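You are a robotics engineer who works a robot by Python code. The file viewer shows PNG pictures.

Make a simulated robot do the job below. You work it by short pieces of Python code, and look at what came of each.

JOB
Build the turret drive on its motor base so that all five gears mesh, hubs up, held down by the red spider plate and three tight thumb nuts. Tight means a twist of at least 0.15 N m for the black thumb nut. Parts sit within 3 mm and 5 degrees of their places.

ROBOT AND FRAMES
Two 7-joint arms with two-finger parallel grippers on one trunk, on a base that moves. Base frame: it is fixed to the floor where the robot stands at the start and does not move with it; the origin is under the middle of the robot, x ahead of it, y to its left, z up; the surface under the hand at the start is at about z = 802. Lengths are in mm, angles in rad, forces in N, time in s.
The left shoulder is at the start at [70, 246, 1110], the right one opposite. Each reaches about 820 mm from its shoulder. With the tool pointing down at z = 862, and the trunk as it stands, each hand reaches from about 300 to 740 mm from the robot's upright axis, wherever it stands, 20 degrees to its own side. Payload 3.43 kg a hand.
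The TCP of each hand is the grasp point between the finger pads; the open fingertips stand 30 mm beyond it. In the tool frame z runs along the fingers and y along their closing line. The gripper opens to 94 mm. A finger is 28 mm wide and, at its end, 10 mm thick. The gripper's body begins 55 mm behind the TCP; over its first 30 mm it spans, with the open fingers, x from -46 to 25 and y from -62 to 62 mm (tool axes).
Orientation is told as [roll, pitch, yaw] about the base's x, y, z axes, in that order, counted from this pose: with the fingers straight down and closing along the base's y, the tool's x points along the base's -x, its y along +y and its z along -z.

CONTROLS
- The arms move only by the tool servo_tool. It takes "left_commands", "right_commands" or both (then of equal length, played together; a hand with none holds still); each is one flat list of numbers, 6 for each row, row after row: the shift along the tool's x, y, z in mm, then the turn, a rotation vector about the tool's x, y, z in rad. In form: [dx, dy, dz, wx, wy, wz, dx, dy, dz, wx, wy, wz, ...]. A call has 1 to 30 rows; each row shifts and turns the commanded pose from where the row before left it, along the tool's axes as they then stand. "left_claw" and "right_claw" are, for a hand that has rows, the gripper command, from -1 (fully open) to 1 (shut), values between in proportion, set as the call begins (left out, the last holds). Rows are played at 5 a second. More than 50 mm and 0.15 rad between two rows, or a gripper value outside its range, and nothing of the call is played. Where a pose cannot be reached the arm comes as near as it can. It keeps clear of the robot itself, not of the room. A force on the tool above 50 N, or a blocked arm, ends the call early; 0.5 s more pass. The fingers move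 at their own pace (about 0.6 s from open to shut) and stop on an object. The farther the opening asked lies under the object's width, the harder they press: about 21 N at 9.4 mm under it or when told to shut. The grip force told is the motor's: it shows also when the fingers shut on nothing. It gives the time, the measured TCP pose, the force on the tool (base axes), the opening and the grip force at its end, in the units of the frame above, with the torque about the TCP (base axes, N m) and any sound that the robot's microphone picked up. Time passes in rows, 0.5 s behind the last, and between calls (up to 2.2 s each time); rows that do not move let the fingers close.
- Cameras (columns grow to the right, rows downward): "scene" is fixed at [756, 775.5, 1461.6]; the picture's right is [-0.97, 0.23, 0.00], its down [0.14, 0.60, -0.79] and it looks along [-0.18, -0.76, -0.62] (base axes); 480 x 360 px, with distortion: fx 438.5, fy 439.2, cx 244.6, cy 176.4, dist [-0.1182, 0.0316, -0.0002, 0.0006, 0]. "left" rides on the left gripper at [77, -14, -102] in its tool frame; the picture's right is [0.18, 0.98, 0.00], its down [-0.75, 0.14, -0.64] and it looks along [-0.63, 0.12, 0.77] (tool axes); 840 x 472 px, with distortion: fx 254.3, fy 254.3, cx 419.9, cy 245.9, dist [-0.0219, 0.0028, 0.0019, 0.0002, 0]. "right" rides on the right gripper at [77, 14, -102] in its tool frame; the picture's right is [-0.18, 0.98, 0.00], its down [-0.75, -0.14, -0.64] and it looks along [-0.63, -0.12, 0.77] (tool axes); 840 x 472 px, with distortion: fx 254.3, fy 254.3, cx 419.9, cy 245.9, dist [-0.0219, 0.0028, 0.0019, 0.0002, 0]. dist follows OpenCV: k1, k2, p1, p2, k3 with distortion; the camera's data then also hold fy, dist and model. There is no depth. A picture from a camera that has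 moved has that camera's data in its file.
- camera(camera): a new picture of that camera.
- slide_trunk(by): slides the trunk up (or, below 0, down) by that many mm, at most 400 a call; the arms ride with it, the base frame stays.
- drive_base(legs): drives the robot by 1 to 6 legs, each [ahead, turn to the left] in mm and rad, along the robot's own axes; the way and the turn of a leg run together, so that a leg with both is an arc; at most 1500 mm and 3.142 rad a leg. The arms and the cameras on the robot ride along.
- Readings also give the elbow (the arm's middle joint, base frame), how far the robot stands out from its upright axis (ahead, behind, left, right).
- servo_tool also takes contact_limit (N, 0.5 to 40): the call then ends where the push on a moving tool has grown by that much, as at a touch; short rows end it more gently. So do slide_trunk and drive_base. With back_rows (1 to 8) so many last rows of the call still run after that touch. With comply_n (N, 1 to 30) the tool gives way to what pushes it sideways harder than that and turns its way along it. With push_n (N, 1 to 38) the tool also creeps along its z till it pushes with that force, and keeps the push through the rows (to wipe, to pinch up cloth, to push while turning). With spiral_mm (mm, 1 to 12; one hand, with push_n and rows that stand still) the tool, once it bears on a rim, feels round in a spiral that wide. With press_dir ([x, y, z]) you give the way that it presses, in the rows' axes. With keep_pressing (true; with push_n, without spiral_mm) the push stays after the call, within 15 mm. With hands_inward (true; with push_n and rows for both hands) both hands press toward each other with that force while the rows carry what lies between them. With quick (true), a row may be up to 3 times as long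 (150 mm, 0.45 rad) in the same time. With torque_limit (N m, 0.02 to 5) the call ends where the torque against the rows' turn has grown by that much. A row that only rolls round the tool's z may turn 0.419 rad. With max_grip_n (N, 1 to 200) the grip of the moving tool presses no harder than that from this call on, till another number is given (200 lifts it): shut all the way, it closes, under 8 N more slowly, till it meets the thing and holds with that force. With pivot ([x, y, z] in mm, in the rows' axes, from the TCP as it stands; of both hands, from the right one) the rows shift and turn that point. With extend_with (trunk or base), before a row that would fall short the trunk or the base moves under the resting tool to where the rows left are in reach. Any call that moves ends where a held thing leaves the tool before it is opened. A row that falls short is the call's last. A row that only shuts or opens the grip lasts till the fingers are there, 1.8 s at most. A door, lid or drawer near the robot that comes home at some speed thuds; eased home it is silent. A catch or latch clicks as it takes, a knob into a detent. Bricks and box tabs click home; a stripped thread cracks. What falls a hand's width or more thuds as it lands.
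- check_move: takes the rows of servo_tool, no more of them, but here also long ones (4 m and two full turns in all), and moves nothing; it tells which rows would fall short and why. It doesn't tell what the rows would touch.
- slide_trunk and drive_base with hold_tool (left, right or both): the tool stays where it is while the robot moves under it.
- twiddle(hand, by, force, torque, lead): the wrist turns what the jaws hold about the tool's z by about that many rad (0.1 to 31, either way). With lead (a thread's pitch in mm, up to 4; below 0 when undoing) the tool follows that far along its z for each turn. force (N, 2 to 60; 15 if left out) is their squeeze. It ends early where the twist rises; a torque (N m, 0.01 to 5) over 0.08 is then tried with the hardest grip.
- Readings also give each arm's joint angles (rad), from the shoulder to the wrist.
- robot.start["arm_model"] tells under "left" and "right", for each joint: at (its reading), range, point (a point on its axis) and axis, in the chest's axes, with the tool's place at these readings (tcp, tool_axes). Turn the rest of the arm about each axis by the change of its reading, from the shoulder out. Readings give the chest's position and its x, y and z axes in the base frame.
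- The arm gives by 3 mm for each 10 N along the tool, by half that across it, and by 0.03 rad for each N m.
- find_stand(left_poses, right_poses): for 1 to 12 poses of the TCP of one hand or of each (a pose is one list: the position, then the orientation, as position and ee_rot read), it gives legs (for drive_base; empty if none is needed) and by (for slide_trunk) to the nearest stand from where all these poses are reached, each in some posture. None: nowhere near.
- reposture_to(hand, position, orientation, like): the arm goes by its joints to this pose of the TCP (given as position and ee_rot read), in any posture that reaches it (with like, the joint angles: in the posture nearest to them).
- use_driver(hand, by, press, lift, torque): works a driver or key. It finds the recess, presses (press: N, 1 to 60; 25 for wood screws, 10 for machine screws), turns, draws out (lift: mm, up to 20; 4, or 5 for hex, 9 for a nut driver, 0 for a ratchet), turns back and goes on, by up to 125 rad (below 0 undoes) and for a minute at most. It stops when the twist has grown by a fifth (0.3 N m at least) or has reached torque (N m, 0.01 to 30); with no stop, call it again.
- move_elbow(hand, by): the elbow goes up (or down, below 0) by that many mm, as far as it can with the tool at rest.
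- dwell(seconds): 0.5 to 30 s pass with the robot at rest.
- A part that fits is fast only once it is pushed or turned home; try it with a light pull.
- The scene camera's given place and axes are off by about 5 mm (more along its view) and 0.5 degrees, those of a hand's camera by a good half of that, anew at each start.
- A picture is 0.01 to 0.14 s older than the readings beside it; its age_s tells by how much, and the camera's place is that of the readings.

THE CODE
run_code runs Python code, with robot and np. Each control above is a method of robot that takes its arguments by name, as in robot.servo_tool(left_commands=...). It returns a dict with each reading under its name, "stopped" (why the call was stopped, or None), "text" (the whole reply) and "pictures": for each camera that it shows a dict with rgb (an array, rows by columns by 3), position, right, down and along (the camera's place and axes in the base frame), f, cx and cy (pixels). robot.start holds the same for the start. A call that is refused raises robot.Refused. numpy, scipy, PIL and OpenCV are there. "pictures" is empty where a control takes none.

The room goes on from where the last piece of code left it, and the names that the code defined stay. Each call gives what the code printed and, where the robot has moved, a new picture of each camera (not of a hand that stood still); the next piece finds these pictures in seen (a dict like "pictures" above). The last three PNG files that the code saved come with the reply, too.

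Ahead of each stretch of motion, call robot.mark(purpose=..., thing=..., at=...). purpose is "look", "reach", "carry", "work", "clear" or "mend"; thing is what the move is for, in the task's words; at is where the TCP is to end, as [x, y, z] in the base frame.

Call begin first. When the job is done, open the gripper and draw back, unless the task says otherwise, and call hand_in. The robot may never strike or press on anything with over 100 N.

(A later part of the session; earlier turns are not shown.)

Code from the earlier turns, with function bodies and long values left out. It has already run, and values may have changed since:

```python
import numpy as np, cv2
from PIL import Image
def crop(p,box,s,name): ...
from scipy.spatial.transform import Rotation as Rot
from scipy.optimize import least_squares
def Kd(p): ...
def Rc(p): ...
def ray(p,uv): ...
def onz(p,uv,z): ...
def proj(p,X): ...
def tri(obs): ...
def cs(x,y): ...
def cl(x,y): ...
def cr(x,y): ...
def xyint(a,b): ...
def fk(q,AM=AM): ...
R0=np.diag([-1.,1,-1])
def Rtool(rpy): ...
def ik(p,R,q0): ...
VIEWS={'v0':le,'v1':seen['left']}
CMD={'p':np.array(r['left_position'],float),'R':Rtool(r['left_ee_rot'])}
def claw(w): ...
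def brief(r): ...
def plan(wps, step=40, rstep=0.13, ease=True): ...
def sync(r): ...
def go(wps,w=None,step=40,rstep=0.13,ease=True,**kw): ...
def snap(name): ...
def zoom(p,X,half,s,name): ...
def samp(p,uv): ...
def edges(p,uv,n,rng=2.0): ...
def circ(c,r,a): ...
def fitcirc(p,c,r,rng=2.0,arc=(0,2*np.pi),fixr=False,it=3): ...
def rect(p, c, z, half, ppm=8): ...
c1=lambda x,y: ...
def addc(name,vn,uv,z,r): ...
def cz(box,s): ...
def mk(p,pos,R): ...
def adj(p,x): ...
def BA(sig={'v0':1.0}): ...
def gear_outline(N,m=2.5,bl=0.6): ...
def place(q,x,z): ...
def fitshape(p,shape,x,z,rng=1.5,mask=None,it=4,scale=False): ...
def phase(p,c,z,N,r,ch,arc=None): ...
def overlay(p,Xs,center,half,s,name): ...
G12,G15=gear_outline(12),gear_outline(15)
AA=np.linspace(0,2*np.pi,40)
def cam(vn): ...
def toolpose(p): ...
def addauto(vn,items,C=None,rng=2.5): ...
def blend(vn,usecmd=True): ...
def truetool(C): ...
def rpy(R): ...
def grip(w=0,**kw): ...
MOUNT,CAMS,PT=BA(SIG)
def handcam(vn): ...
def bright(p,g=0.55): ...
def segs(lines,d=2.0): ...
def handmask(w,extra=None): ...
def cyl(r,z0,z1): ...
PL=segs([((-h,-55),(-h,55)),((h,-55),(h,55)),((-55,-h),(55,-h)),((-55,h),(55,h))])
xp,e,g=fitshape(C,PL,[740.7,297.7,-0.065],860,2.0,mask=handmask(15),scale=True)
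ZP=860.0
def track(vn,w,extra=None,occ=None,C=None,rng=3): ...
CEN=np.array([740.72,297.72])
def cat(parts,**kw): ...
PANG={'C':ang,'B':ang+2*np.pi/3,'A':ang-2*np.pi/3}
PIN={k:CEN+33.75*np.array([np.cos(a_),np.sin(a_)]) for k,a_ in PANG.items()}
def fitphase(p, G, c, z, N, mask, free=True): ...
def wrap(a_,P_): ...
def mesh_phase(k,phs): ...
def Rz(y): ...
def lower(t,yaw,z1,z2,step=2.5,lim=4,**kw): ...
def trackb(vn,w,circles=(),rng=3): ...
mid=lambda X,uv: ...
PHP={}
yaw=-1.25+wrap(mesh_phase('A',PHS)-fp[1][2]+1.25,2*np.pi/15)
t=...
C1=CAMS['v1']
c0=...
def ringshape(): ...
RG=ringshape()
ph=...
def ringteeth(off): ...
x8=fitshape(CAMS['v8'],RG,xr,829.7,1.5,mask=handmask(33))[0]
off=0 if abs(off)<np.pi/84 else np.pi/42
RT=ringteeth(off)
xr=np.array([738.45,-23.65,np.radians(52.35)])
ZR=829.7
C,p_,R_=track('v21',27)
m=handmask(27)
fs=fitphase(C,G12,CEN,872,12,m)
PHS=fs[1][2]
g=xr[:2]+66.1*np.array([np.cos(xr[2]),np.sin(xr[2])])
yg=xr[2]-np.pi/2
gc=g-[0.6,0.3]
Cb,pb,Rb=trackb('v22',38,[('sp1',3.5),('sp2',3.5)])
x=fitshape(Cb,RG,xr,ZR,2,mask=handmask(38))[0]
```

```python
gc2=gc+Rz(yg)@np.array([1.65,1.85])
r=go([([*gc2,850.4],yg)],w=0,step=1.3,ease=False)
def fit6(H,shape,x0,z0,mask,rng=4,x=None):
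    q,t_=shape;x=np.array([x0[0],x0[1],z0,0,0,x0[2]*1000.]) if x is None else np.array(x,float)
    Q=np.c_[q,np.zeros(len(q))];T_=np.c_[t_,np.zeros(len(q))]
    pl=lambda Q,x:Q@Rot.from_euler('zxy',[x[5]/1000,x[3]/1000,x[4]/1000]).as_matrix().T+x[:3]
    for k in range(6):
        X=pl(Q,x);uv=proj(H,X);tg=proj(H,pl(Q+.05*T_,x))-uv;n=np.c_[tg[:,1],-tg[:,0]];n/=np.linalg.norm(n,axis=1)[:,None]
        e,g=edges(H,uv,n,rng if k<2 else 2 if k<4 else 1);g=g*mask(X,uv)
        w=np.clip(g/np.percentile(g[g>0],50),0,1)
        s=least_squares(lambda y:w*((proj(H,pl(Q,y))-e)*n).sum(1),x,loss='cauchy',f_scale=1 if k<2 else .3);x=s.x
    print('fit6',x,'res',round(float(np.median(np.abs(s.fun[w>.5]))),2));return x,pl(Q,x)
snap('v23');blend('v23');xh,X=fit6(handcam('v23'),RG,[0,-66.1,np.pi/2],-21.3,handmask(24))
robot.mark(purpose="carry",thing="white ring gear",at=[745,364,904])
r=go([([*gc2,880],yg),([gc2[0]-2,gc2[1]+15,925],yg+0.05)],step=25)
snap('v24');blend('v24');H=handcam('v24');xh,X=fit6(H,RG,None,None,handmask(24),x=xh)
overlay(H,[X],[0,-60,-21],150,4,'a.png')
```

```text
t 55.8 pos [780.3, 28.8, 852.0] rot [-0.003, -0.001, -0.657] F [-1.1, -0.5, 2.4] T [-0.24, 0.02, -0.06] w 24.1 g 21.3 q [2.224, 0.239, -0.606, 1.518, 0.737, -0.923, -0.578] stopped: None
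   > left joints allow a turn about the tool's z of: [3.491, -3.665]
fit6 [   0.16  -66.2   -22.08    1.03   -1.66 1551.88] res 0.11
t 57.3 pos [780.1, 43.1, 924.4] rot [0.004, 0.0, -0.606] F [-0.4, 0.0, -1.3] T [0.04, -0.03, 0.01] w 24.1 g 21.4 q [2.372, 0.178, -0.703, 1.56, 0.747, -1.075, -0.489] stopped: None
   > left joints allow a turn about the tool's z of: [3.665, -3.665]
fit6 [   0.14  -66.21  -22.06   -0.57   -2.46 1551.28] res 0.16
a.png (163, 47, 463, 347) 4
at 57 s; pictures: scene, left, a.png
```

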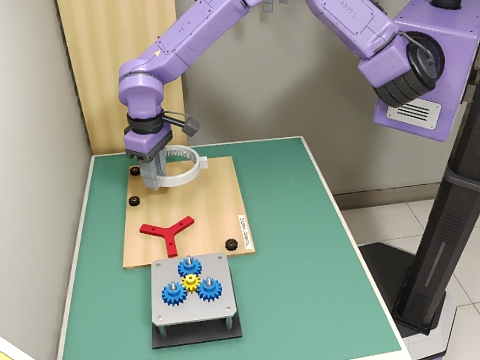

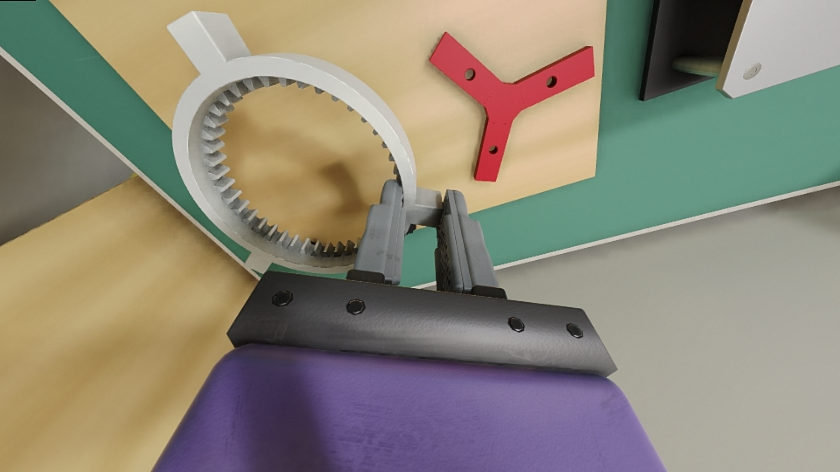

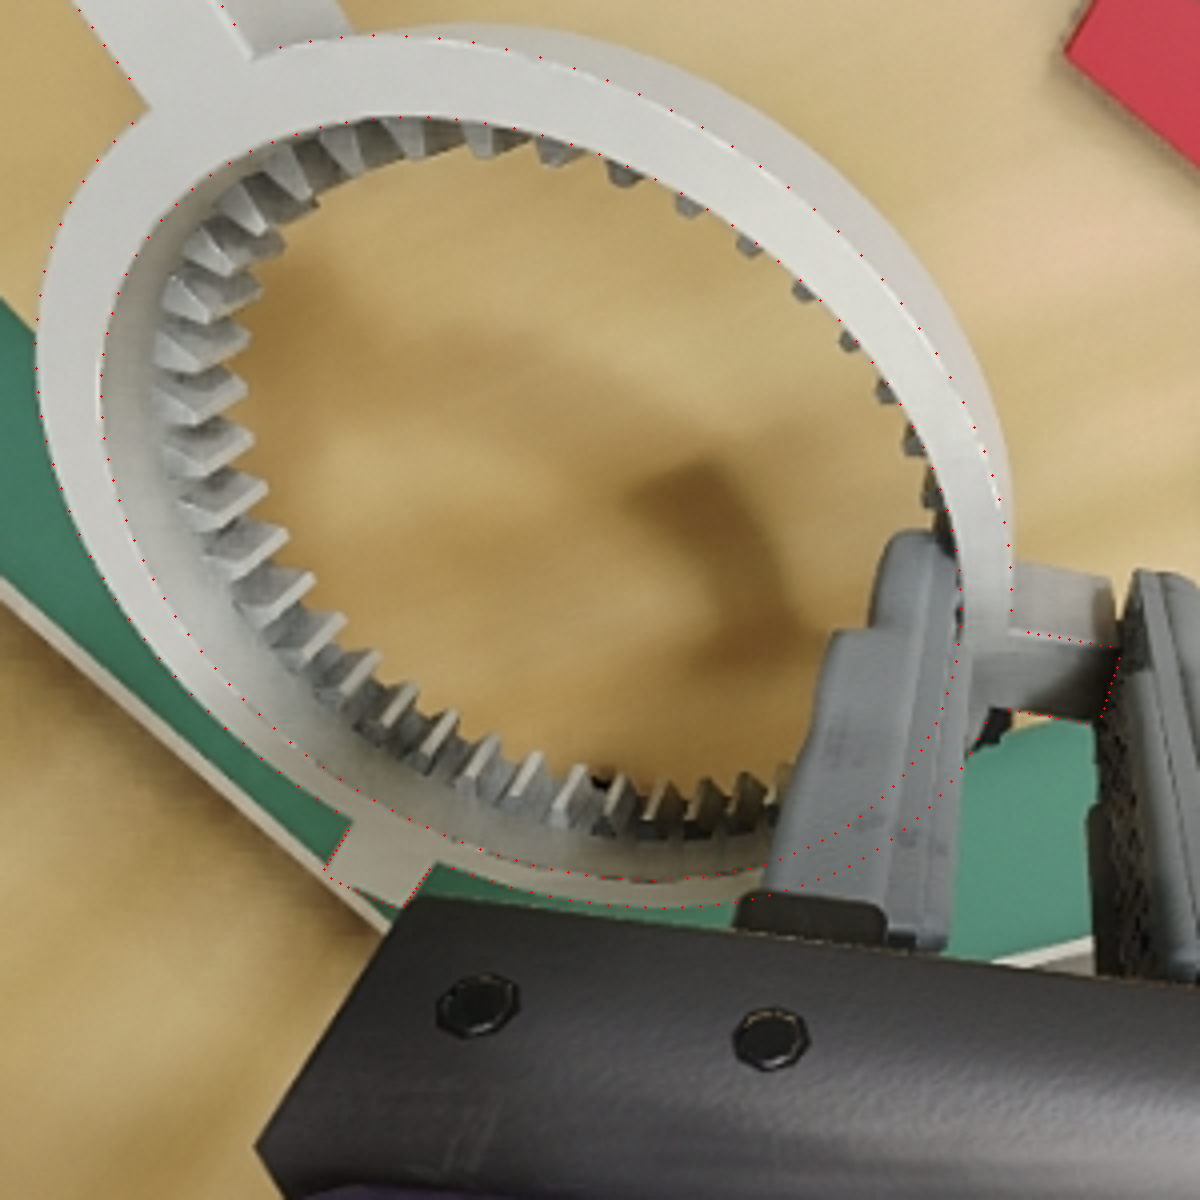

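```python
def ring_theta(near): 
    v=[near+wrap(PANG[k]-15*(PANG[k]-PHP[k])/42-near,2*np.pi/42) for k in 'ABC'];return np.array(v)
th=ring_theta(np.radians(86.25));print(np.degrees(th));th=th.mean() if np.ptp(th)<0.05 else th[0]
yaw=th-xh[5]/1000;t=CEN-Rz(yaw)@xh[:2]-[0.6,0.3];print(yaw,t)
r=go([([772,130,956],-0.47),([750,335,958],yaw),([*t,950],yaw),([*t,935],yaw),([*t,920],yaw)],step=32)
def ringocc(C,xw,ztop):
    m=np.ones((472,840),'u1');a_=np.linspace(0,2*np.pi,61)
    for i in range(60):
        X=np.vstack([circ([xw[0],xw[1],z],rr,a_[i:i+2]) for z in (ztop,ztop-22) for rr in (47.5,65)]);cv2.fillConvexPoly(m,cv2.convexHull(proj(C,X).astype('i4')),0)
    for k in range(3):
        X=np.vstack([place(np.array([[60,-9],[60,9],[81,-9],[81,9.]]),[xw[0],xw[1],xw[2]+k*2*np.pi/3],z) for z in (ztop,ztop-22)]);cv2.fillConvexPoly(m,cv2.convexHull(proj(C,X).astype('i4')),0)
    return lambda X,uv:m[np.clip(uv[:,1].round().astype(int),0,471),np.clip(uv[:,0].round().astype(int),0,839)]
def ringstate(vn):
    global xh
    xh,X=fit6(handcam(vn),RG,None,None,handmask(24),x=xh,rng=1.5)
    C=cam(vn);p_,R_=truetool(C);c=p_+R_@R0@xh[:3];occ=ringocc(C,[*c[:2],rpy(R_)[2]+xh[5]/1000],c[2])
    C,p_,R_=track(vn,24,occ=occ);Rw=R_@R0@Rot.from_euler('zxy',[xh[5]/1000,xh[3]/1000,xh[4]/1000]).as_matrix()
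    c=p_+R_@R0@xh[:3]+Rw@[0,0,-22];e=Rot.from_matrix(Rw).as_euler('zxy');print('ring bottom',c,'theta',np.degrees(e[0]),'tilt mrad',e[1:]*1000)
    hm=handmask(24);m=lambda X,uv:hm(X,uv)*occ(X,uv)
    out=[p_+X@(R_@R0).T]
    for k in 'ABC':
        x,e_,g=fitshape(C,G15,[*PIN[k],PHP[k]],872,1.2,mask=m);print(k,x[:2]-PIN[k],round(x[2],3),round(e_,2));out.append(place(G15[0],x,872))
    x,e_,g=fitshape(C,G12,[*CEN,PHS],872,1.2,mask=m);print('sun',x[:2]-CEN,round(x[2],3))
    overlay(C,out,[*CEN,875],140,5,'a.png')
    return c,e
snap('v25');blend('v25');c,e=ringstate('v25')
```

```text
[87.1  86.84 87.07]
-0.03279701409060776 [742.15 363.6 ]
t 60.6 pos [743.3, 363.7, 921.1] rot [-0.002, -0.002, -0.034] F [-0.6, 0.5, -1.2] T [0.07, 0.01, 0.0] w 24.1 g 21.2 q [2.538, 0.686, -1.227, 1.386, 0.763, -1.154, -0.511] stopped: None
   > left joints allow a turn about the tool's z of: [2.793, -3.665]
fit6 [   0.21  -66.2   -22.08   -0.91    0.57 1551.08] res 0.1
v25 tool [742.05 363.83 920.4 ] mrad [ -0.65  -1.09 -32.34] minus cmd [-0.1   0.24  0.4 ] n 77 res px 0.12
ring bottom [740.15 297.61 876.37] theta 87.0177306635319 tilt mrad [-1.58 -0.46]
A [ 0.22 -0.03] 0.08 0.11
B [ 0.   -0.15] 0.072 0.12
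C [-0.18 -0.27] 0.08 0.14
sun [0.06 0.11] 0.417
a.png (176, 37, 456, 317) 5
at 61 s; pictures: scene, left, a.png
```

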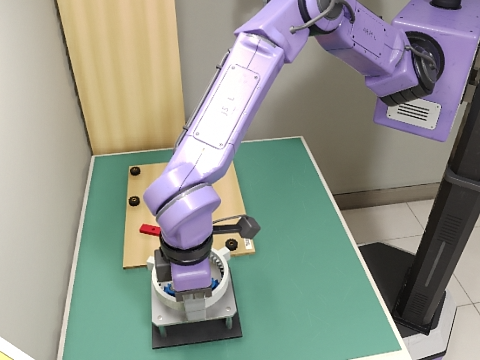

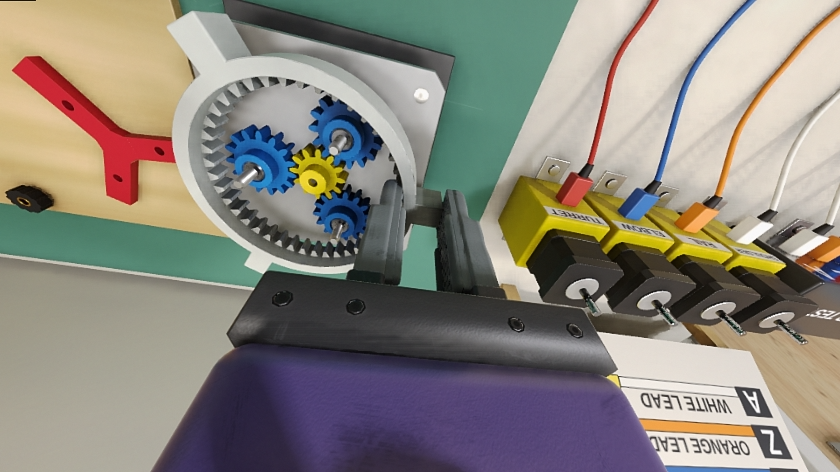

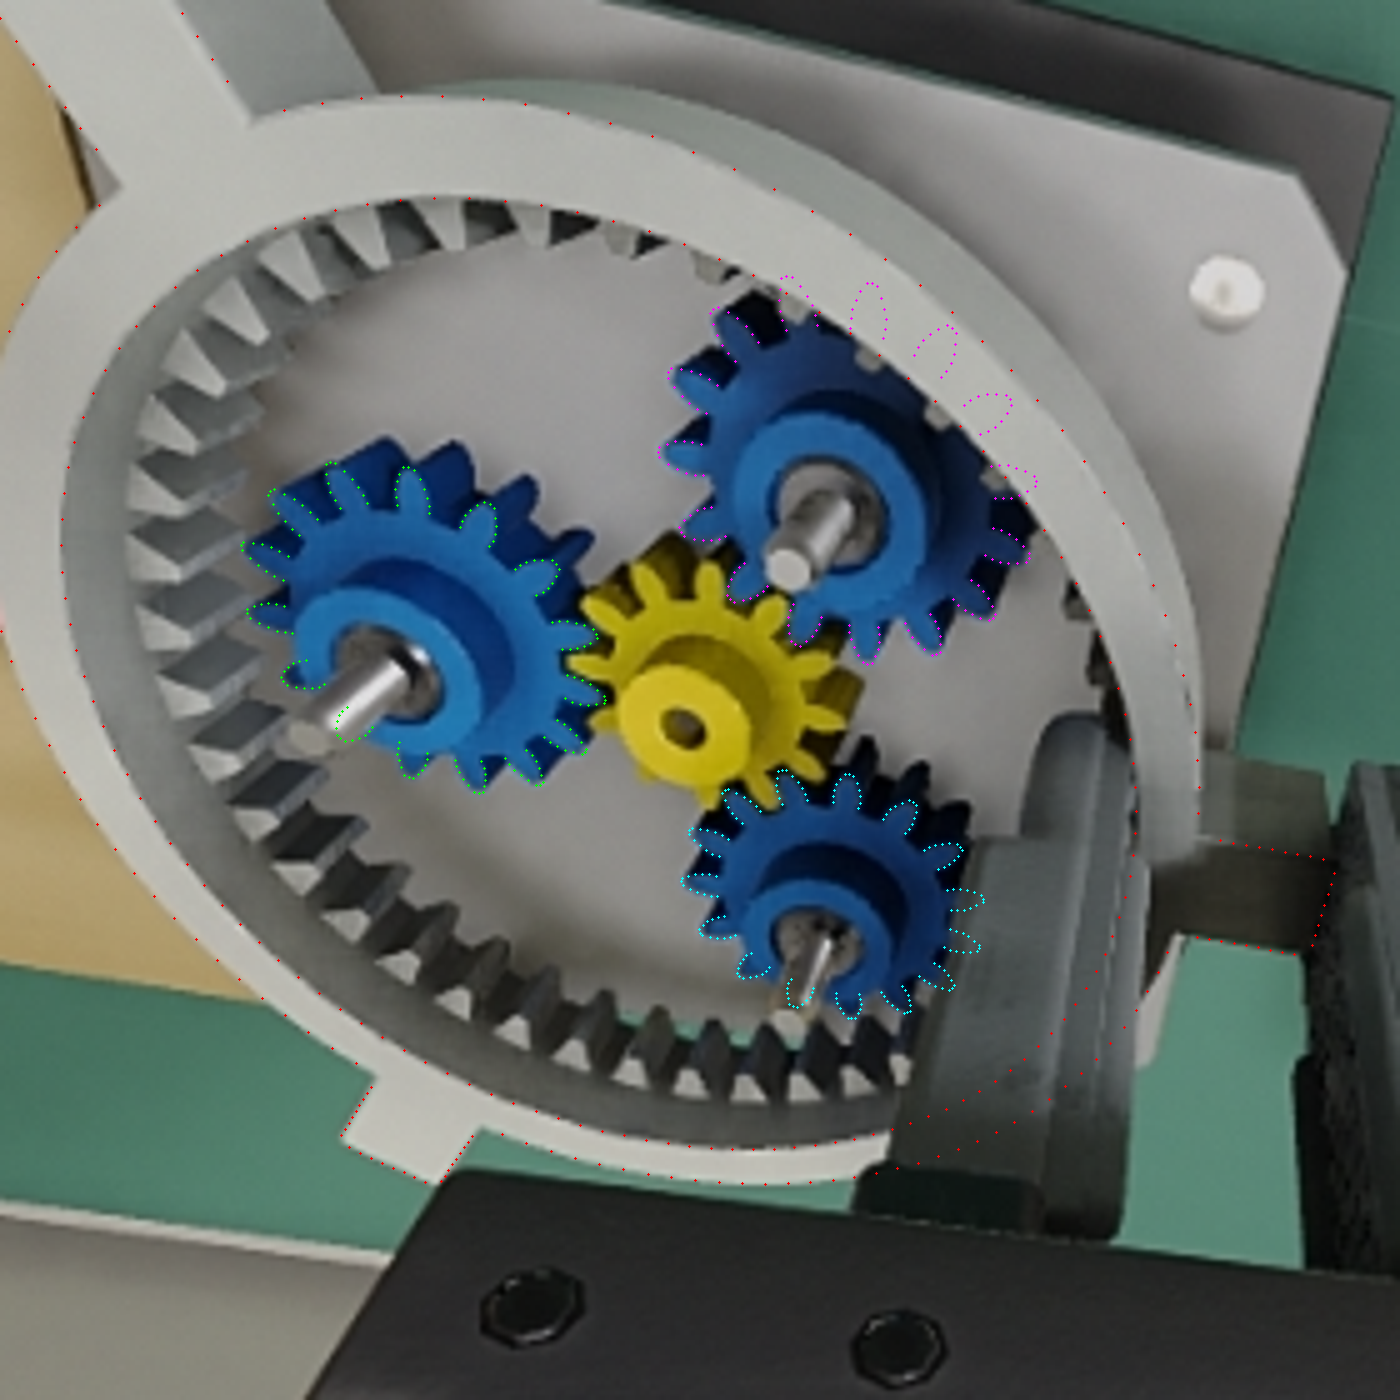

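```python
t=t+[0.58,0.0]
r=lower(t,yaw,918.6,903.5,step=1.6,lim=3.5)
snap('v26');blend('v26',False);c,e=ringstate('v26')
```

```text
t 63.2 pos [743.6, 363.1, 905.0] rot [-0.003, -0.001, -0.032] F [-0.1, 1.2, 0.2] T [-0.07, -0.08, -0.01] w 24.1 g 20.9 q [2.515, 0.712, -1.201, 1.384, 0.756, -1.117, -0.524] stopped: None
   > left joints allow a turn about the tool's z of: [2.793, -3.665]
fit6 [   0.17  -66.18  -22.01    0.02    1.31 1551.23] res 0.1
v26 tool [742.92 363.14 903.56] mrad [ -1.26  -1.18 -32.03] minus cmd [ 0.2  -0.45  0.06] n 86 res px 0.1
ring bottom [741.   296.94 859.63] theta 87.04332543227063 tilt mrad [-1.23  0.17]
A [0.29 0.18] 0.084 0.1
B [-0.01 -0.06] 0.073 0.1
C [-0.17 -0.21] 0.077 0.1
sun [-0.    0.29] 0.416
a.png (167, 49, 447, 329) 5
at 63 s; pictures: scene, left, a.png
```

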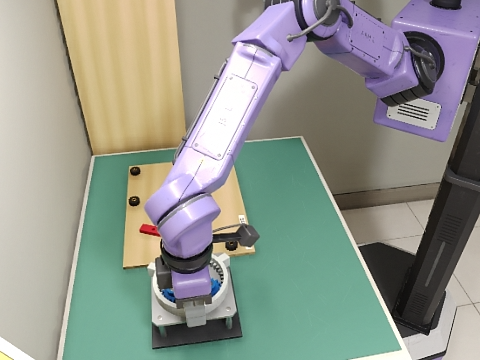

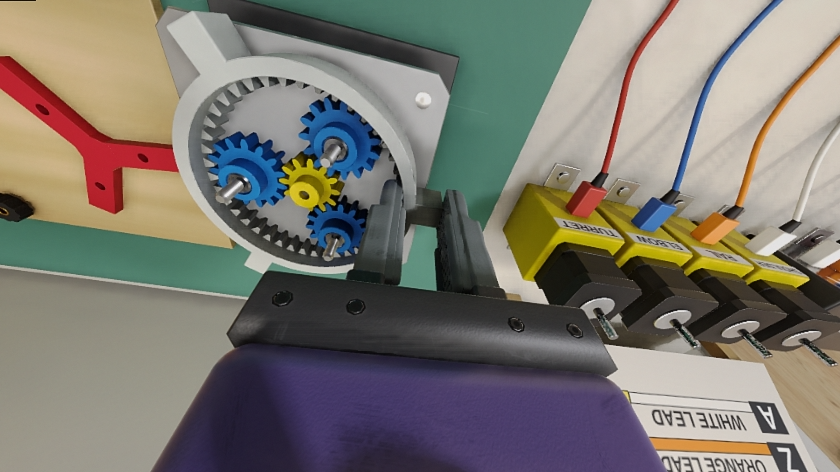

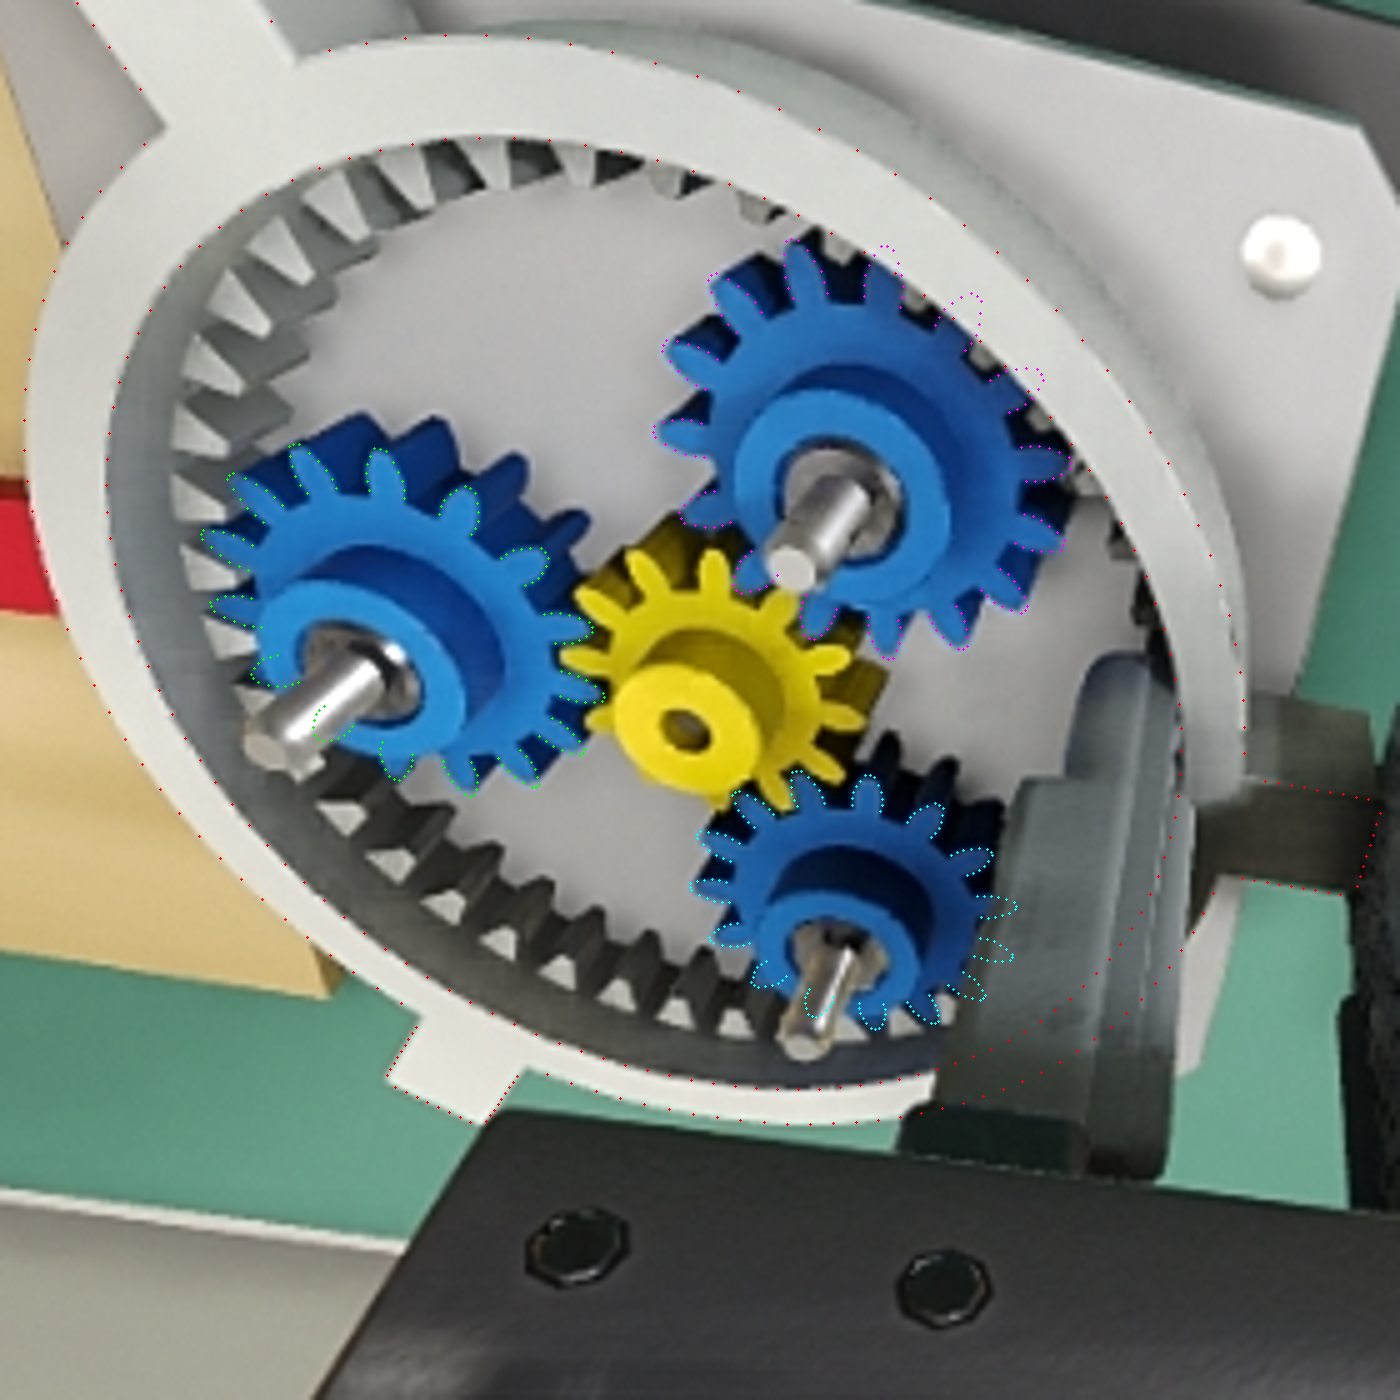

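```python
def spidershape(hw=10,L=64.5):
    ql,tl=segs([((8,-hw),(L-1,-hw)),((8,hw),(L-1,hw)),((L,-hw+1),(L,hw-1))],2)
    a_=np.linspace(0,2*np.pi,30,endpoint=False);ql=np.vstack([ql,np.c_[33.75+3.45*np.cos(a_),3.45*np.sin(a_)]]);tl=np.vstack([tl,np.c_[-np.sin(a_),np.cos(a_)]])
    return np.vstack([ql@Rz(k*2*np.pi/3).T for k in range(3)]),np.vstack([tl@Rz(k*2*np.pi/3).T for k in range(3)])
Cb=CAMS['v22'];cS=np.mean([PT[n] for n in('sp1','sp2','sp3')],0)
for uv in [(487,13),(459,59),(720,24),(717,69),(520,219),(548,220)]:
    q=onz(Cb,uv,817)[:2]-cS[:2];a_=np.radians(-27.95)+np.round((np.arctan2(q[1],q[0])-np.radians(-27.95))/(2*np.pi/3))*2*np.pi/3;print(Rz(-a_)@q)
for n in ('sp1','sp2','sp3'):
    o=[(CAMS[v],proj(CAMS[v],fitcirc(CAMS[v],PT[n],3.45,1.5)[0])[0]) for v in ('v1','v4','v5','v13','v17','v22')];print(n,tri(o)[0],np.round(tri(o)[1],2))
SP=spidershape();x,e,g=fitshape(Cb,SP,[*cS[:2],np.radians(-27.95)],817,1.5);print(x,e)
overlay(Cb,[place(SP[0],x,817),place(SP[0],x,807.5)],cS,150,4,'a.png')
robot.mark(purpose="clear",thing="white ring gear",at=[*t,945])
grip(32)
r=go([([*t,945],yaw)],step=25)
snap('v27');blend('v27')
yg=np.radians(-27.95);g=cS[:2]+28*np.array([np.cos(yg),np.sin(yg)]);gc=g-[0.0,0.3]
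robot.mark(purpose="reach",thing="red spider plate",at=[*g,839.3])
r=go([([760,270,952],-0.2),([780,170,935],-0.4),([gc[0],gc[1]+6,885],yg),([*gc,860],yg),([*gc,838.9],yg)],w=34,step=34)
snap('v28');blend('v28');Cb,pb,Rb=trackb('v28',34,[('sp1',3.5),('sp2',3.5)])
xs,X=fit6(handcam('v28'),SP,[*(R0@Rb.T@(cS-pb))[:2],0],817-pb[2],handmask(34),rng=2)
```

```text
[61.67 -8.87]
[62.18  9.27]
[61.16  9.02]
[62.79 -9.56]
[60.71 -9.02]
[61.15  9.64]
sp1 [738.72  98.9  816.95] [0.19 0.15 0.04 0.23 0.29 0.18]
sp2 [766.16 150.51 816.9 ] [0.15 0.2  0.13 0.23 0.3  0.12]
sp3 [797.06 101.   816.95] [0.11 0.2  0.05 0.27 0.23 0.21]
[767.55 116.9   -0.49   1.  ] 0.340042642962921
a.png (420, -31, 720, 269) 4
t 63.9 pos [742.5, 362.6, 904.4] rot [-0.003, -0.001, -0.032] F [0.5, -0.4, 0.8] T [-0.01, -0.01, -0.01] w 31.7 g 0.0 q [2.517, 0.712, -1.201, 1.382, 0.756, -1.119, -0.522] stopped: None
   > left joints allow a turn about the tool's z of: [2.793, -3.665]
t 65.0 pos [743.8, 365.4, 946.4] rot [-0.003, -0.002, -0.032] F [-0.3, 0.5, 0.3] T [-0.01, -0.03, 0.0] w 31.7 g 0.0 q [2.578, 0.654, -1.258, 1.377, 0.757, -1.213, -0.478] stopped: None
   > left joints allow a turn about the tool's z of: [2.793, -3.665]
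t 67.8 pos [793.2, 104.2, 840.4] rot [0.002, 0.004, -0.483] F [-0.6, 1.2, 0.0] T [-0.02, 0.02, -0.01] w 34.6 g 0.0 q [2.204, 0.379, -0.688, 1.47, 0.74, -0.923, -0.55] stopped: None
   > left joints allow a turn about the tool's z of: [3.491, -3.665]
v28 tool [791.8  104.05 839.72] mrad [   5.17    1.89 -481.28] n 144 res px 0.19
fit6 [-26.94   0.88 -24.05 -93.24  -6.22 -32.66] res 0.19
at 68 s; pictures: scene, left, a.png
```

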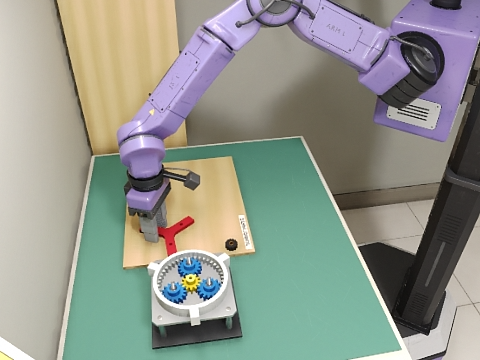

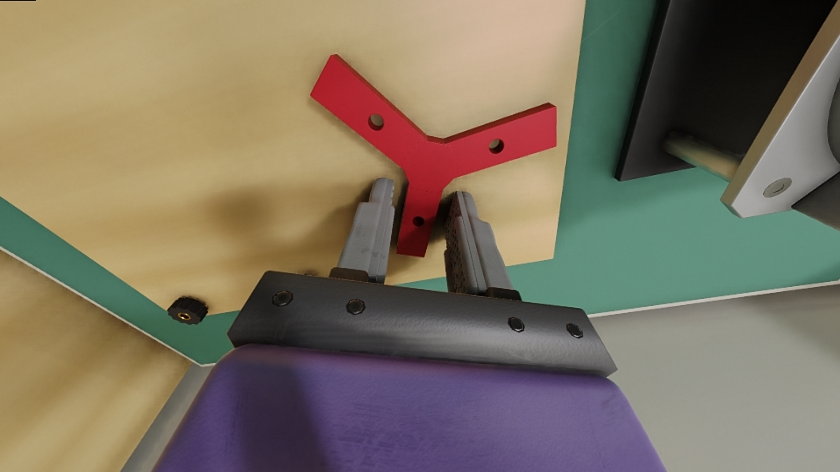

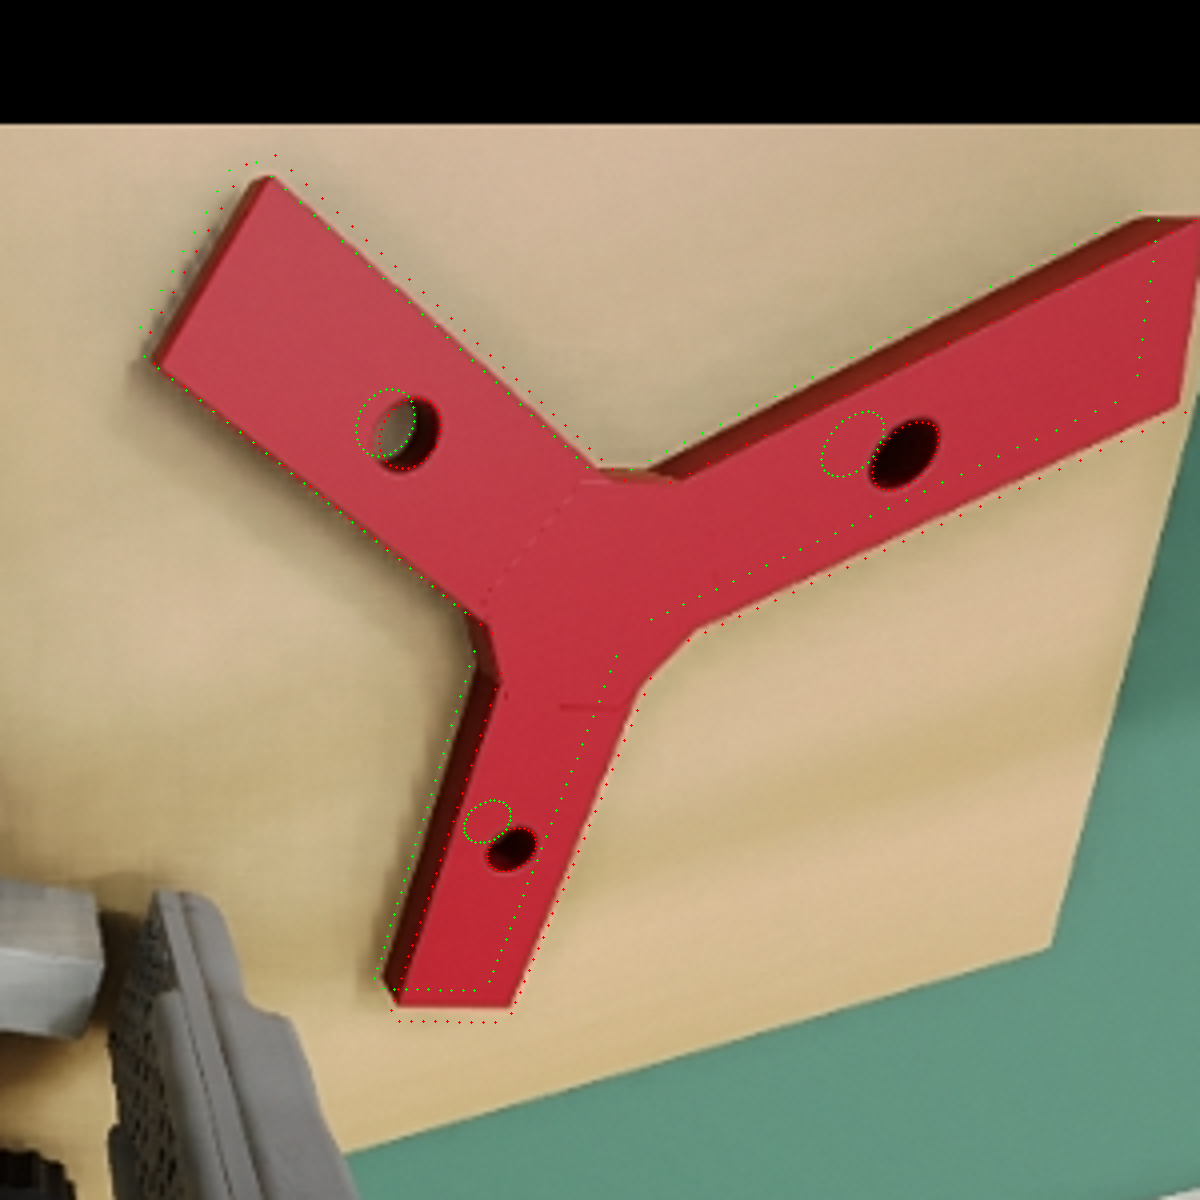

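```python
def spidershape(hw=9,L=61.5):
    ql,tl=segs([((13,-hw),(L-1,-hw)),((13,hw),(L-1,hw)),((L,-hw+1),(L,hw-1))],2)
    a_=np.linspace(0,2*np.pi,30,endpoint=False);ql=np.vstack([ql,np.c_[33.75+3.45*np.cos(a_),3.45*np.sin(a_)]]);tl=np.vstack([tl,np.c_[-np.sin(a_),np.cos(a_)]])
    return np.vstack([ql@Rz(k*2*np.pi/3).T for k in range(3)]),np.vstack([tl@Rz(k*2*np.pi/3).T for k in range(3)])
SP=spidershape();print(R0@Rb.T@(cS-pb))
xs,X=fit6(handcam('v28'),SP,[*(R0@Rb.T@(cS-pb))[:2],0],817-pb[2],handmask(34),rng=2)
grip(0)
snap('v29');blend('v29');xs,X=fit6(handcam('v29'),SP,None,None,handmask(18),x=xs,rng=3)
yaw=PANG['C']-xs[5]/1000;t=CEN-Rz(yaw)@xs[:2]-[0.2,0.2]
robot.mark(purpose="carry",thing="red spider plate",at=[*t,914])
r=go([([*gc,880],yg),([785,135,940],yg+0.25),([772,260,955],yaw-0.12),([*t,950],yaw),([*t,935],yaw)],step=32)
snap('v30');blend('v30');H=handcam('v30');xs,X=fit6(H,SP,None,None,handmask(18),x=xs,rng=2)
overlay(H,[X],[-25,0,-21],140,5,'a.png')
```

```text
[-27.44  -0.05 -22.81]
fit6 [-27.49  -0.15 -21.87  -6.48   9.39  -3.51] res 0.2
t 68.6 pos [793.6, 104.5, 840.9] rot [0.002, 0.002, -0.483] F [-0.2, 0.2, -0.1] T [-0.03, -0.02, -0.02] w 18.5 g 20.8 q [2.206, 0.379, -0.689, 1.47, 0.74, -0.925, -0.55] stopped: None
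   > left joints allow a turn about the tool's z of: [3.491, -3.665]
fit6 [-27.53   0.27 -21.62  -7.28   8.49  -3.47] res 0.13
t 71.5 pos [765.7, 310.6, 937.6] rot [-0.005, -0.001, 0.463] F [-0.8, -0.1, -0.2] T [0.01, -0.01, -0.03] w 18.5 g 20.8 q [2.423, 0.557, -1.171, 1.408, 0.895, -1.216, 0.051] stopped: None
   > left joints allow a turn about the tool's z of: [3.491, -2.967]
fit6 [-27.53   0.36 -21.57 -15.25   8.77  -5.82] res 0.16
a.png (289, 34, 569, 314) 5
at 71 s; pictures: scene, left, a.png
```

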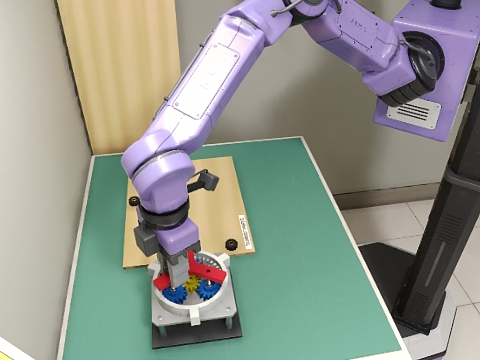

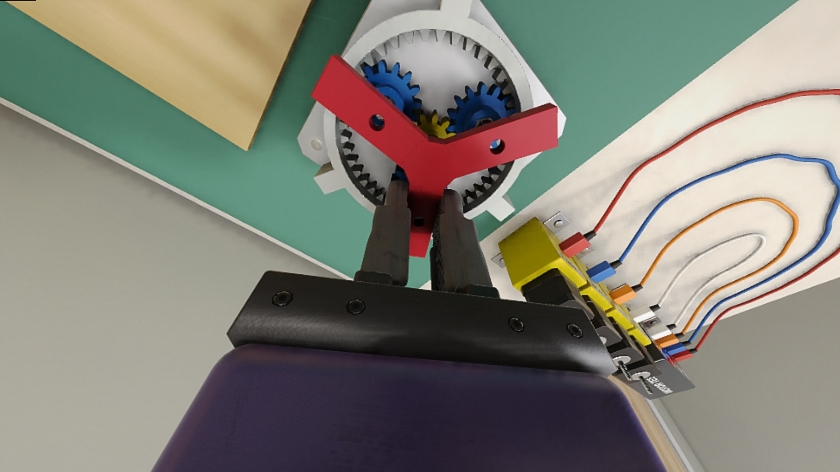

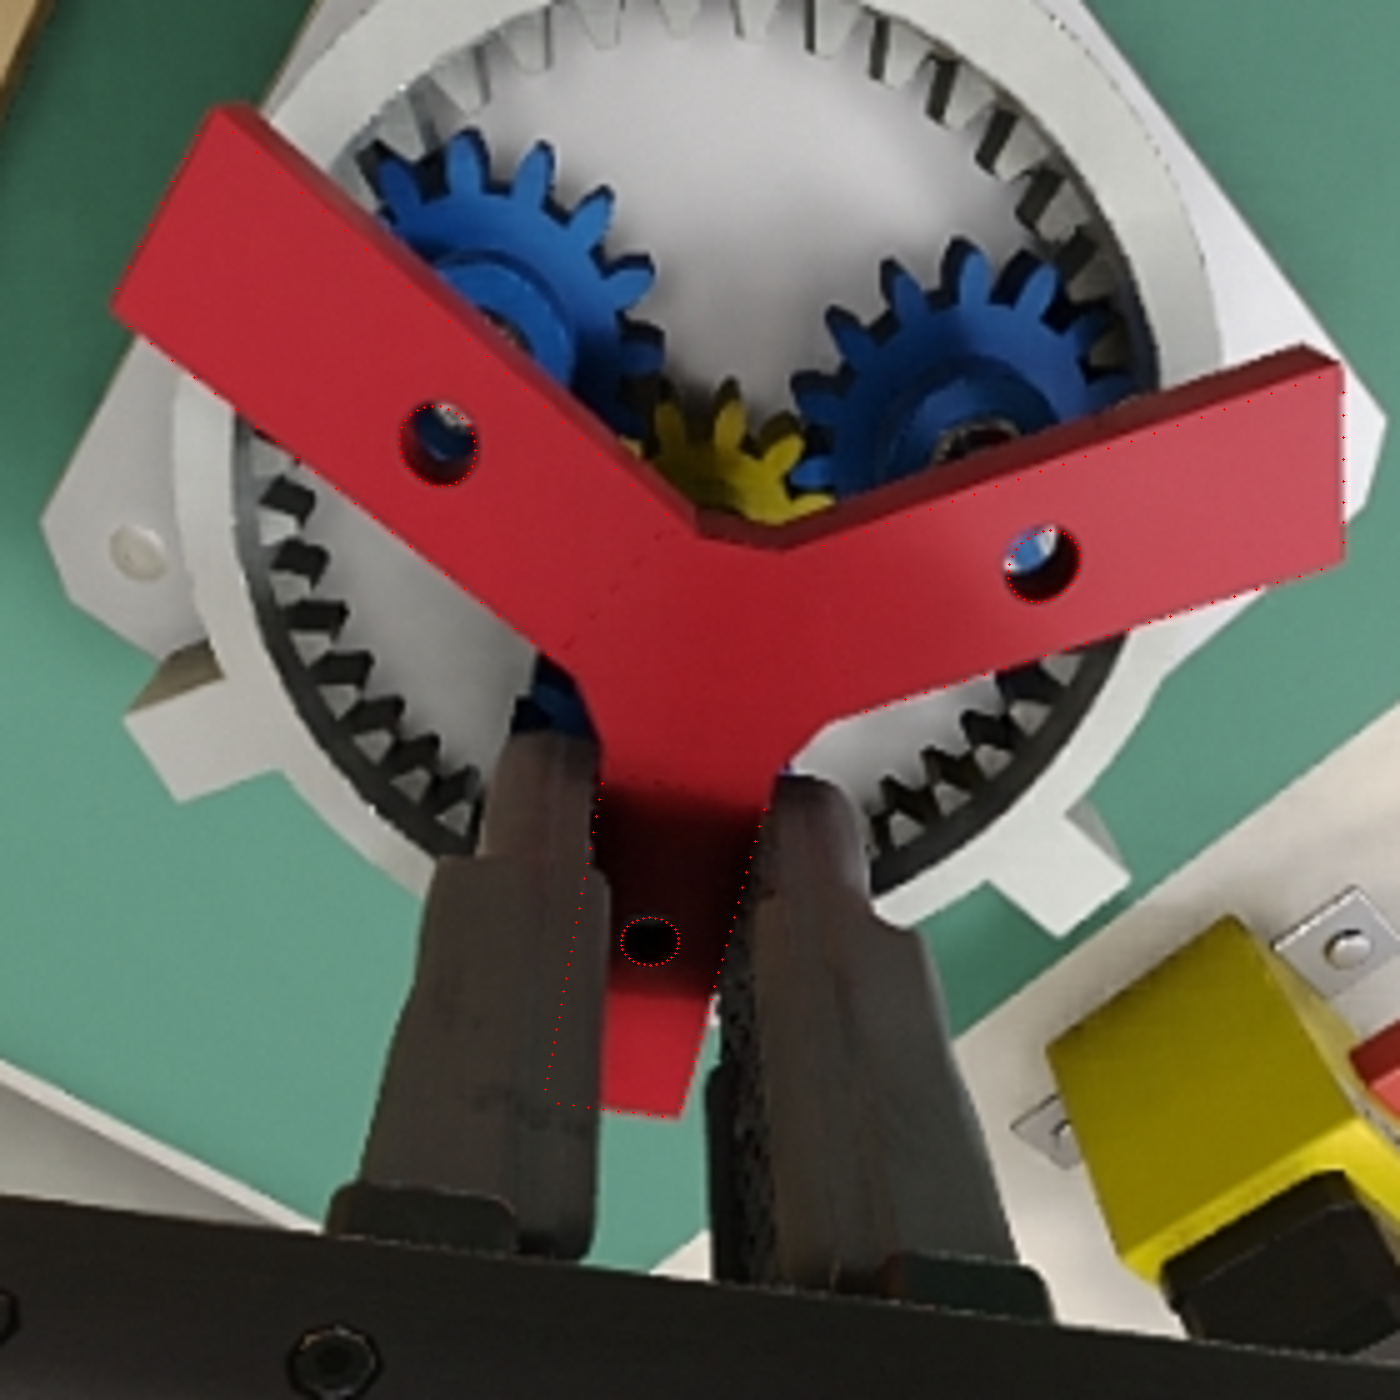

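```python
C=cam('v27');xw=np.array([741,297.1,np.radians(87.04)]);ZT=881.8
C,p_,R_=track('v27',32,occ=ringocc(C,xw,ZT));xw6,_=fit6(C,RG,xw,ZT,handmask(32),rng=2)
xw=fitshape(C,RG,xw,ZT,1.5,mask=handmask(32))[0];print(xw,np.degrees(xw[2]))
GP={}
hm=handmask(32);oc=ringocc(C,xw,ZT)
for k in 'ABC':
    GP[k]=fitshape(C,G15,[*PIN[k],PHP[k]],872,1.2,mask=lambda X,uv:hm(X,uv)*oc(X,uv))[0];print(k,GP[k][:2]-PIN[k],fitcirc(C,[*PIN[k],898.2],2.1,1.2)[0][:2]-PIN[k])
def polyocc(C,polys):
    m=np.ones((472,840),'u1')
    for X in polys: cv2.fillConvexPoly(m,cv2.convexHull(proj(C,X).astype('i4')),0)
    return lambda X,uv:m[np.clip(uv[:,1].round().astype(int),0,471),np.clip(uv[:,0].round().astype(int),0,839)]
def spiderpolys(x,z): return [np.vstack([place(np.array([[-12,-11],[-12,11],[64,-11],[64,11.]]),[x[0],x[1],x[2]+k*2*np.pi/3],zz) for zz in (z,z-9.5)]) for k in range(3)]
def track2(vn,sets,rng=3):
    C0=cam(vn);x=np.zeros(6)
    X=np.vstack([place(s[0][0],s[1],s[2]) for s in sets]);X2=np.vstack([place(s[0][0]+.05*s[0][1],s[1],s[2]) for s in sets]);idx=np.concatenate([np.full(len(s[0][0]),i) for i,s in enumerate(sets)])
    for k in range(5):
        C=adj(C0,x);uv=proj(C,X);tg=proj(C,X2)-uv;n=np.c_[tg[:,1],-tg[:,0]];n/=np.linalg.norm(n,axis=1)[:,None]
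        e,g=edges(C,uv,n,rng if k<2 else 1)
        for i,s in enumerate(sets):
            for m in s[3]: g[idx==i]*=m(X[idx==i],uv[idx==i])
        wt=np.clip(g/np.percentile(g[g>0],50),0,1)
        s=least_squares(lambda y:np.r_[wt*((proj(adj(C0,y),X)-e)*n).sum(1)/0.5,y[:3]/1.0,y[3:]/2],x,loss='soft_l1' if k<2 else 'cauchy');x=s.x
    C=adj(C0,x);CAMS[vn]=C;p_,R_=truetool(C)
    print(vn,'tool',p_,'mrad',rpy(R_)*1000,'minus cmd',p_-CMD['p'],'n',[int(((wt>.5)&(idx==i)).sum()) for i in range(len(sets))],'res',[round(float(np.median(np.abs(s.fun[:-6][(wt>.5)&(idx==i)])))*.5,2) for i in range(len(sets)) if ((wt>.5)&(idx==i)).any()])
    return C,p_,R_,X[wt>.5]
PLs=(PL[0]*xp[3],PL[1])
def spiderstate(vn,zh=-22.5):
    H=handcam(vn);so=polyocc(H,spiderpolys([xs[0],xs[1],xs[5]/1000],zh));hm=handmask(18);ro=ringocc(cam(vn),xw,ZT)
    C,p_,R_,X=track2(vn,[(PLs,xp,ZP,[so,hm,ro]),(RG,xw,ZT,[so,hm]),(G15,GP['A'],872,[so,hm,ro]),(G15,GP['B'],872,[so,hm,ro])])
    hs=[]
    for k,kk in zip('CBA',(0,1,-1)):
        c0=xs[:2]+33.75*np.array([np.cos(xs[5]/1000+kk*2*np.pi/3),np.sin(xs[5]/1000+kk*2*np.pi/3)])
        c,rr,e=fitcirc(bright(H),[*c0,zh],3.45,1.8);w_=p_+R_@R0@(c-[0,0,9]);hs.append(w_);print(k,c,round(rr,2),round(e,2),'world-pin',w_[:2]-PIN[k],'z',round(w_[2],1))
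    hs=np.array(hs);c=hs.mean(0);da=np.mean([wrap(np.arctan2(*(h_[:2]-c[:2])[::-1])-PANG[k],2*np.pi) for h_,k in zip(hs,'CBA')]);print('centre off',c[:2]-CEN,'angle',da,'radius',np.linalg.norm((hs-c)[:,:2],axis=1))
    overlay(C,[X,np.vstack([circ([*PIN[k],898.2],2.2,AA) for k in 'ABC'])],[*CEN,890],140,5,'a.png')
    return c,da
c,da=spiderstate('v30')
```

```text
v27 tool [742.8 364.6 945.3] mrad [ -1.    -1.11 -32.53] minus cmd [-22.49  55.06  10.3 ] n 89 res px 0.1
fit6 [ 740.98  296.59  881.4    -2.42   -0.07 1519.59] res 0.1
[740.89 296.71   1.52   1.  ] 87.05510167115288
A [ 0.29 -0.02] [ 0.28 -0.38]
B [ 0.06 -0.41] [ 0.17 -0.34]
C [-0.07 -0.36] [ 0.23 -0.2 ]
v30 tool [765.27 309.57 936.62] mrad [ -2.43  -0.61 463.54] minus cmd [-0.02  0.03  1.62] n [48, 150, 36, 32] res [0.1, 0.1, 0.12, 0.2]
C [  6.88   0.26 -22.5 ] 3.12 0.31 world-pin [0.36 0.17] z 905.1
B [-44.2   29.58 -22.5 ] 3.51 0.15 world-pin [-0.1  -0.27] z 905.0
A [-44.35 -28.75 -22.5 ] 3.56 0.17 world-pin [-0.01 -0.08] z 905.2
centre off [ 0.09 -0.06] angle 0.002539685410350323 radius [34.1  33.79 33.78]
a.png (290, 12, 570, 292) 5
at 71 s; pictures: a.png
```

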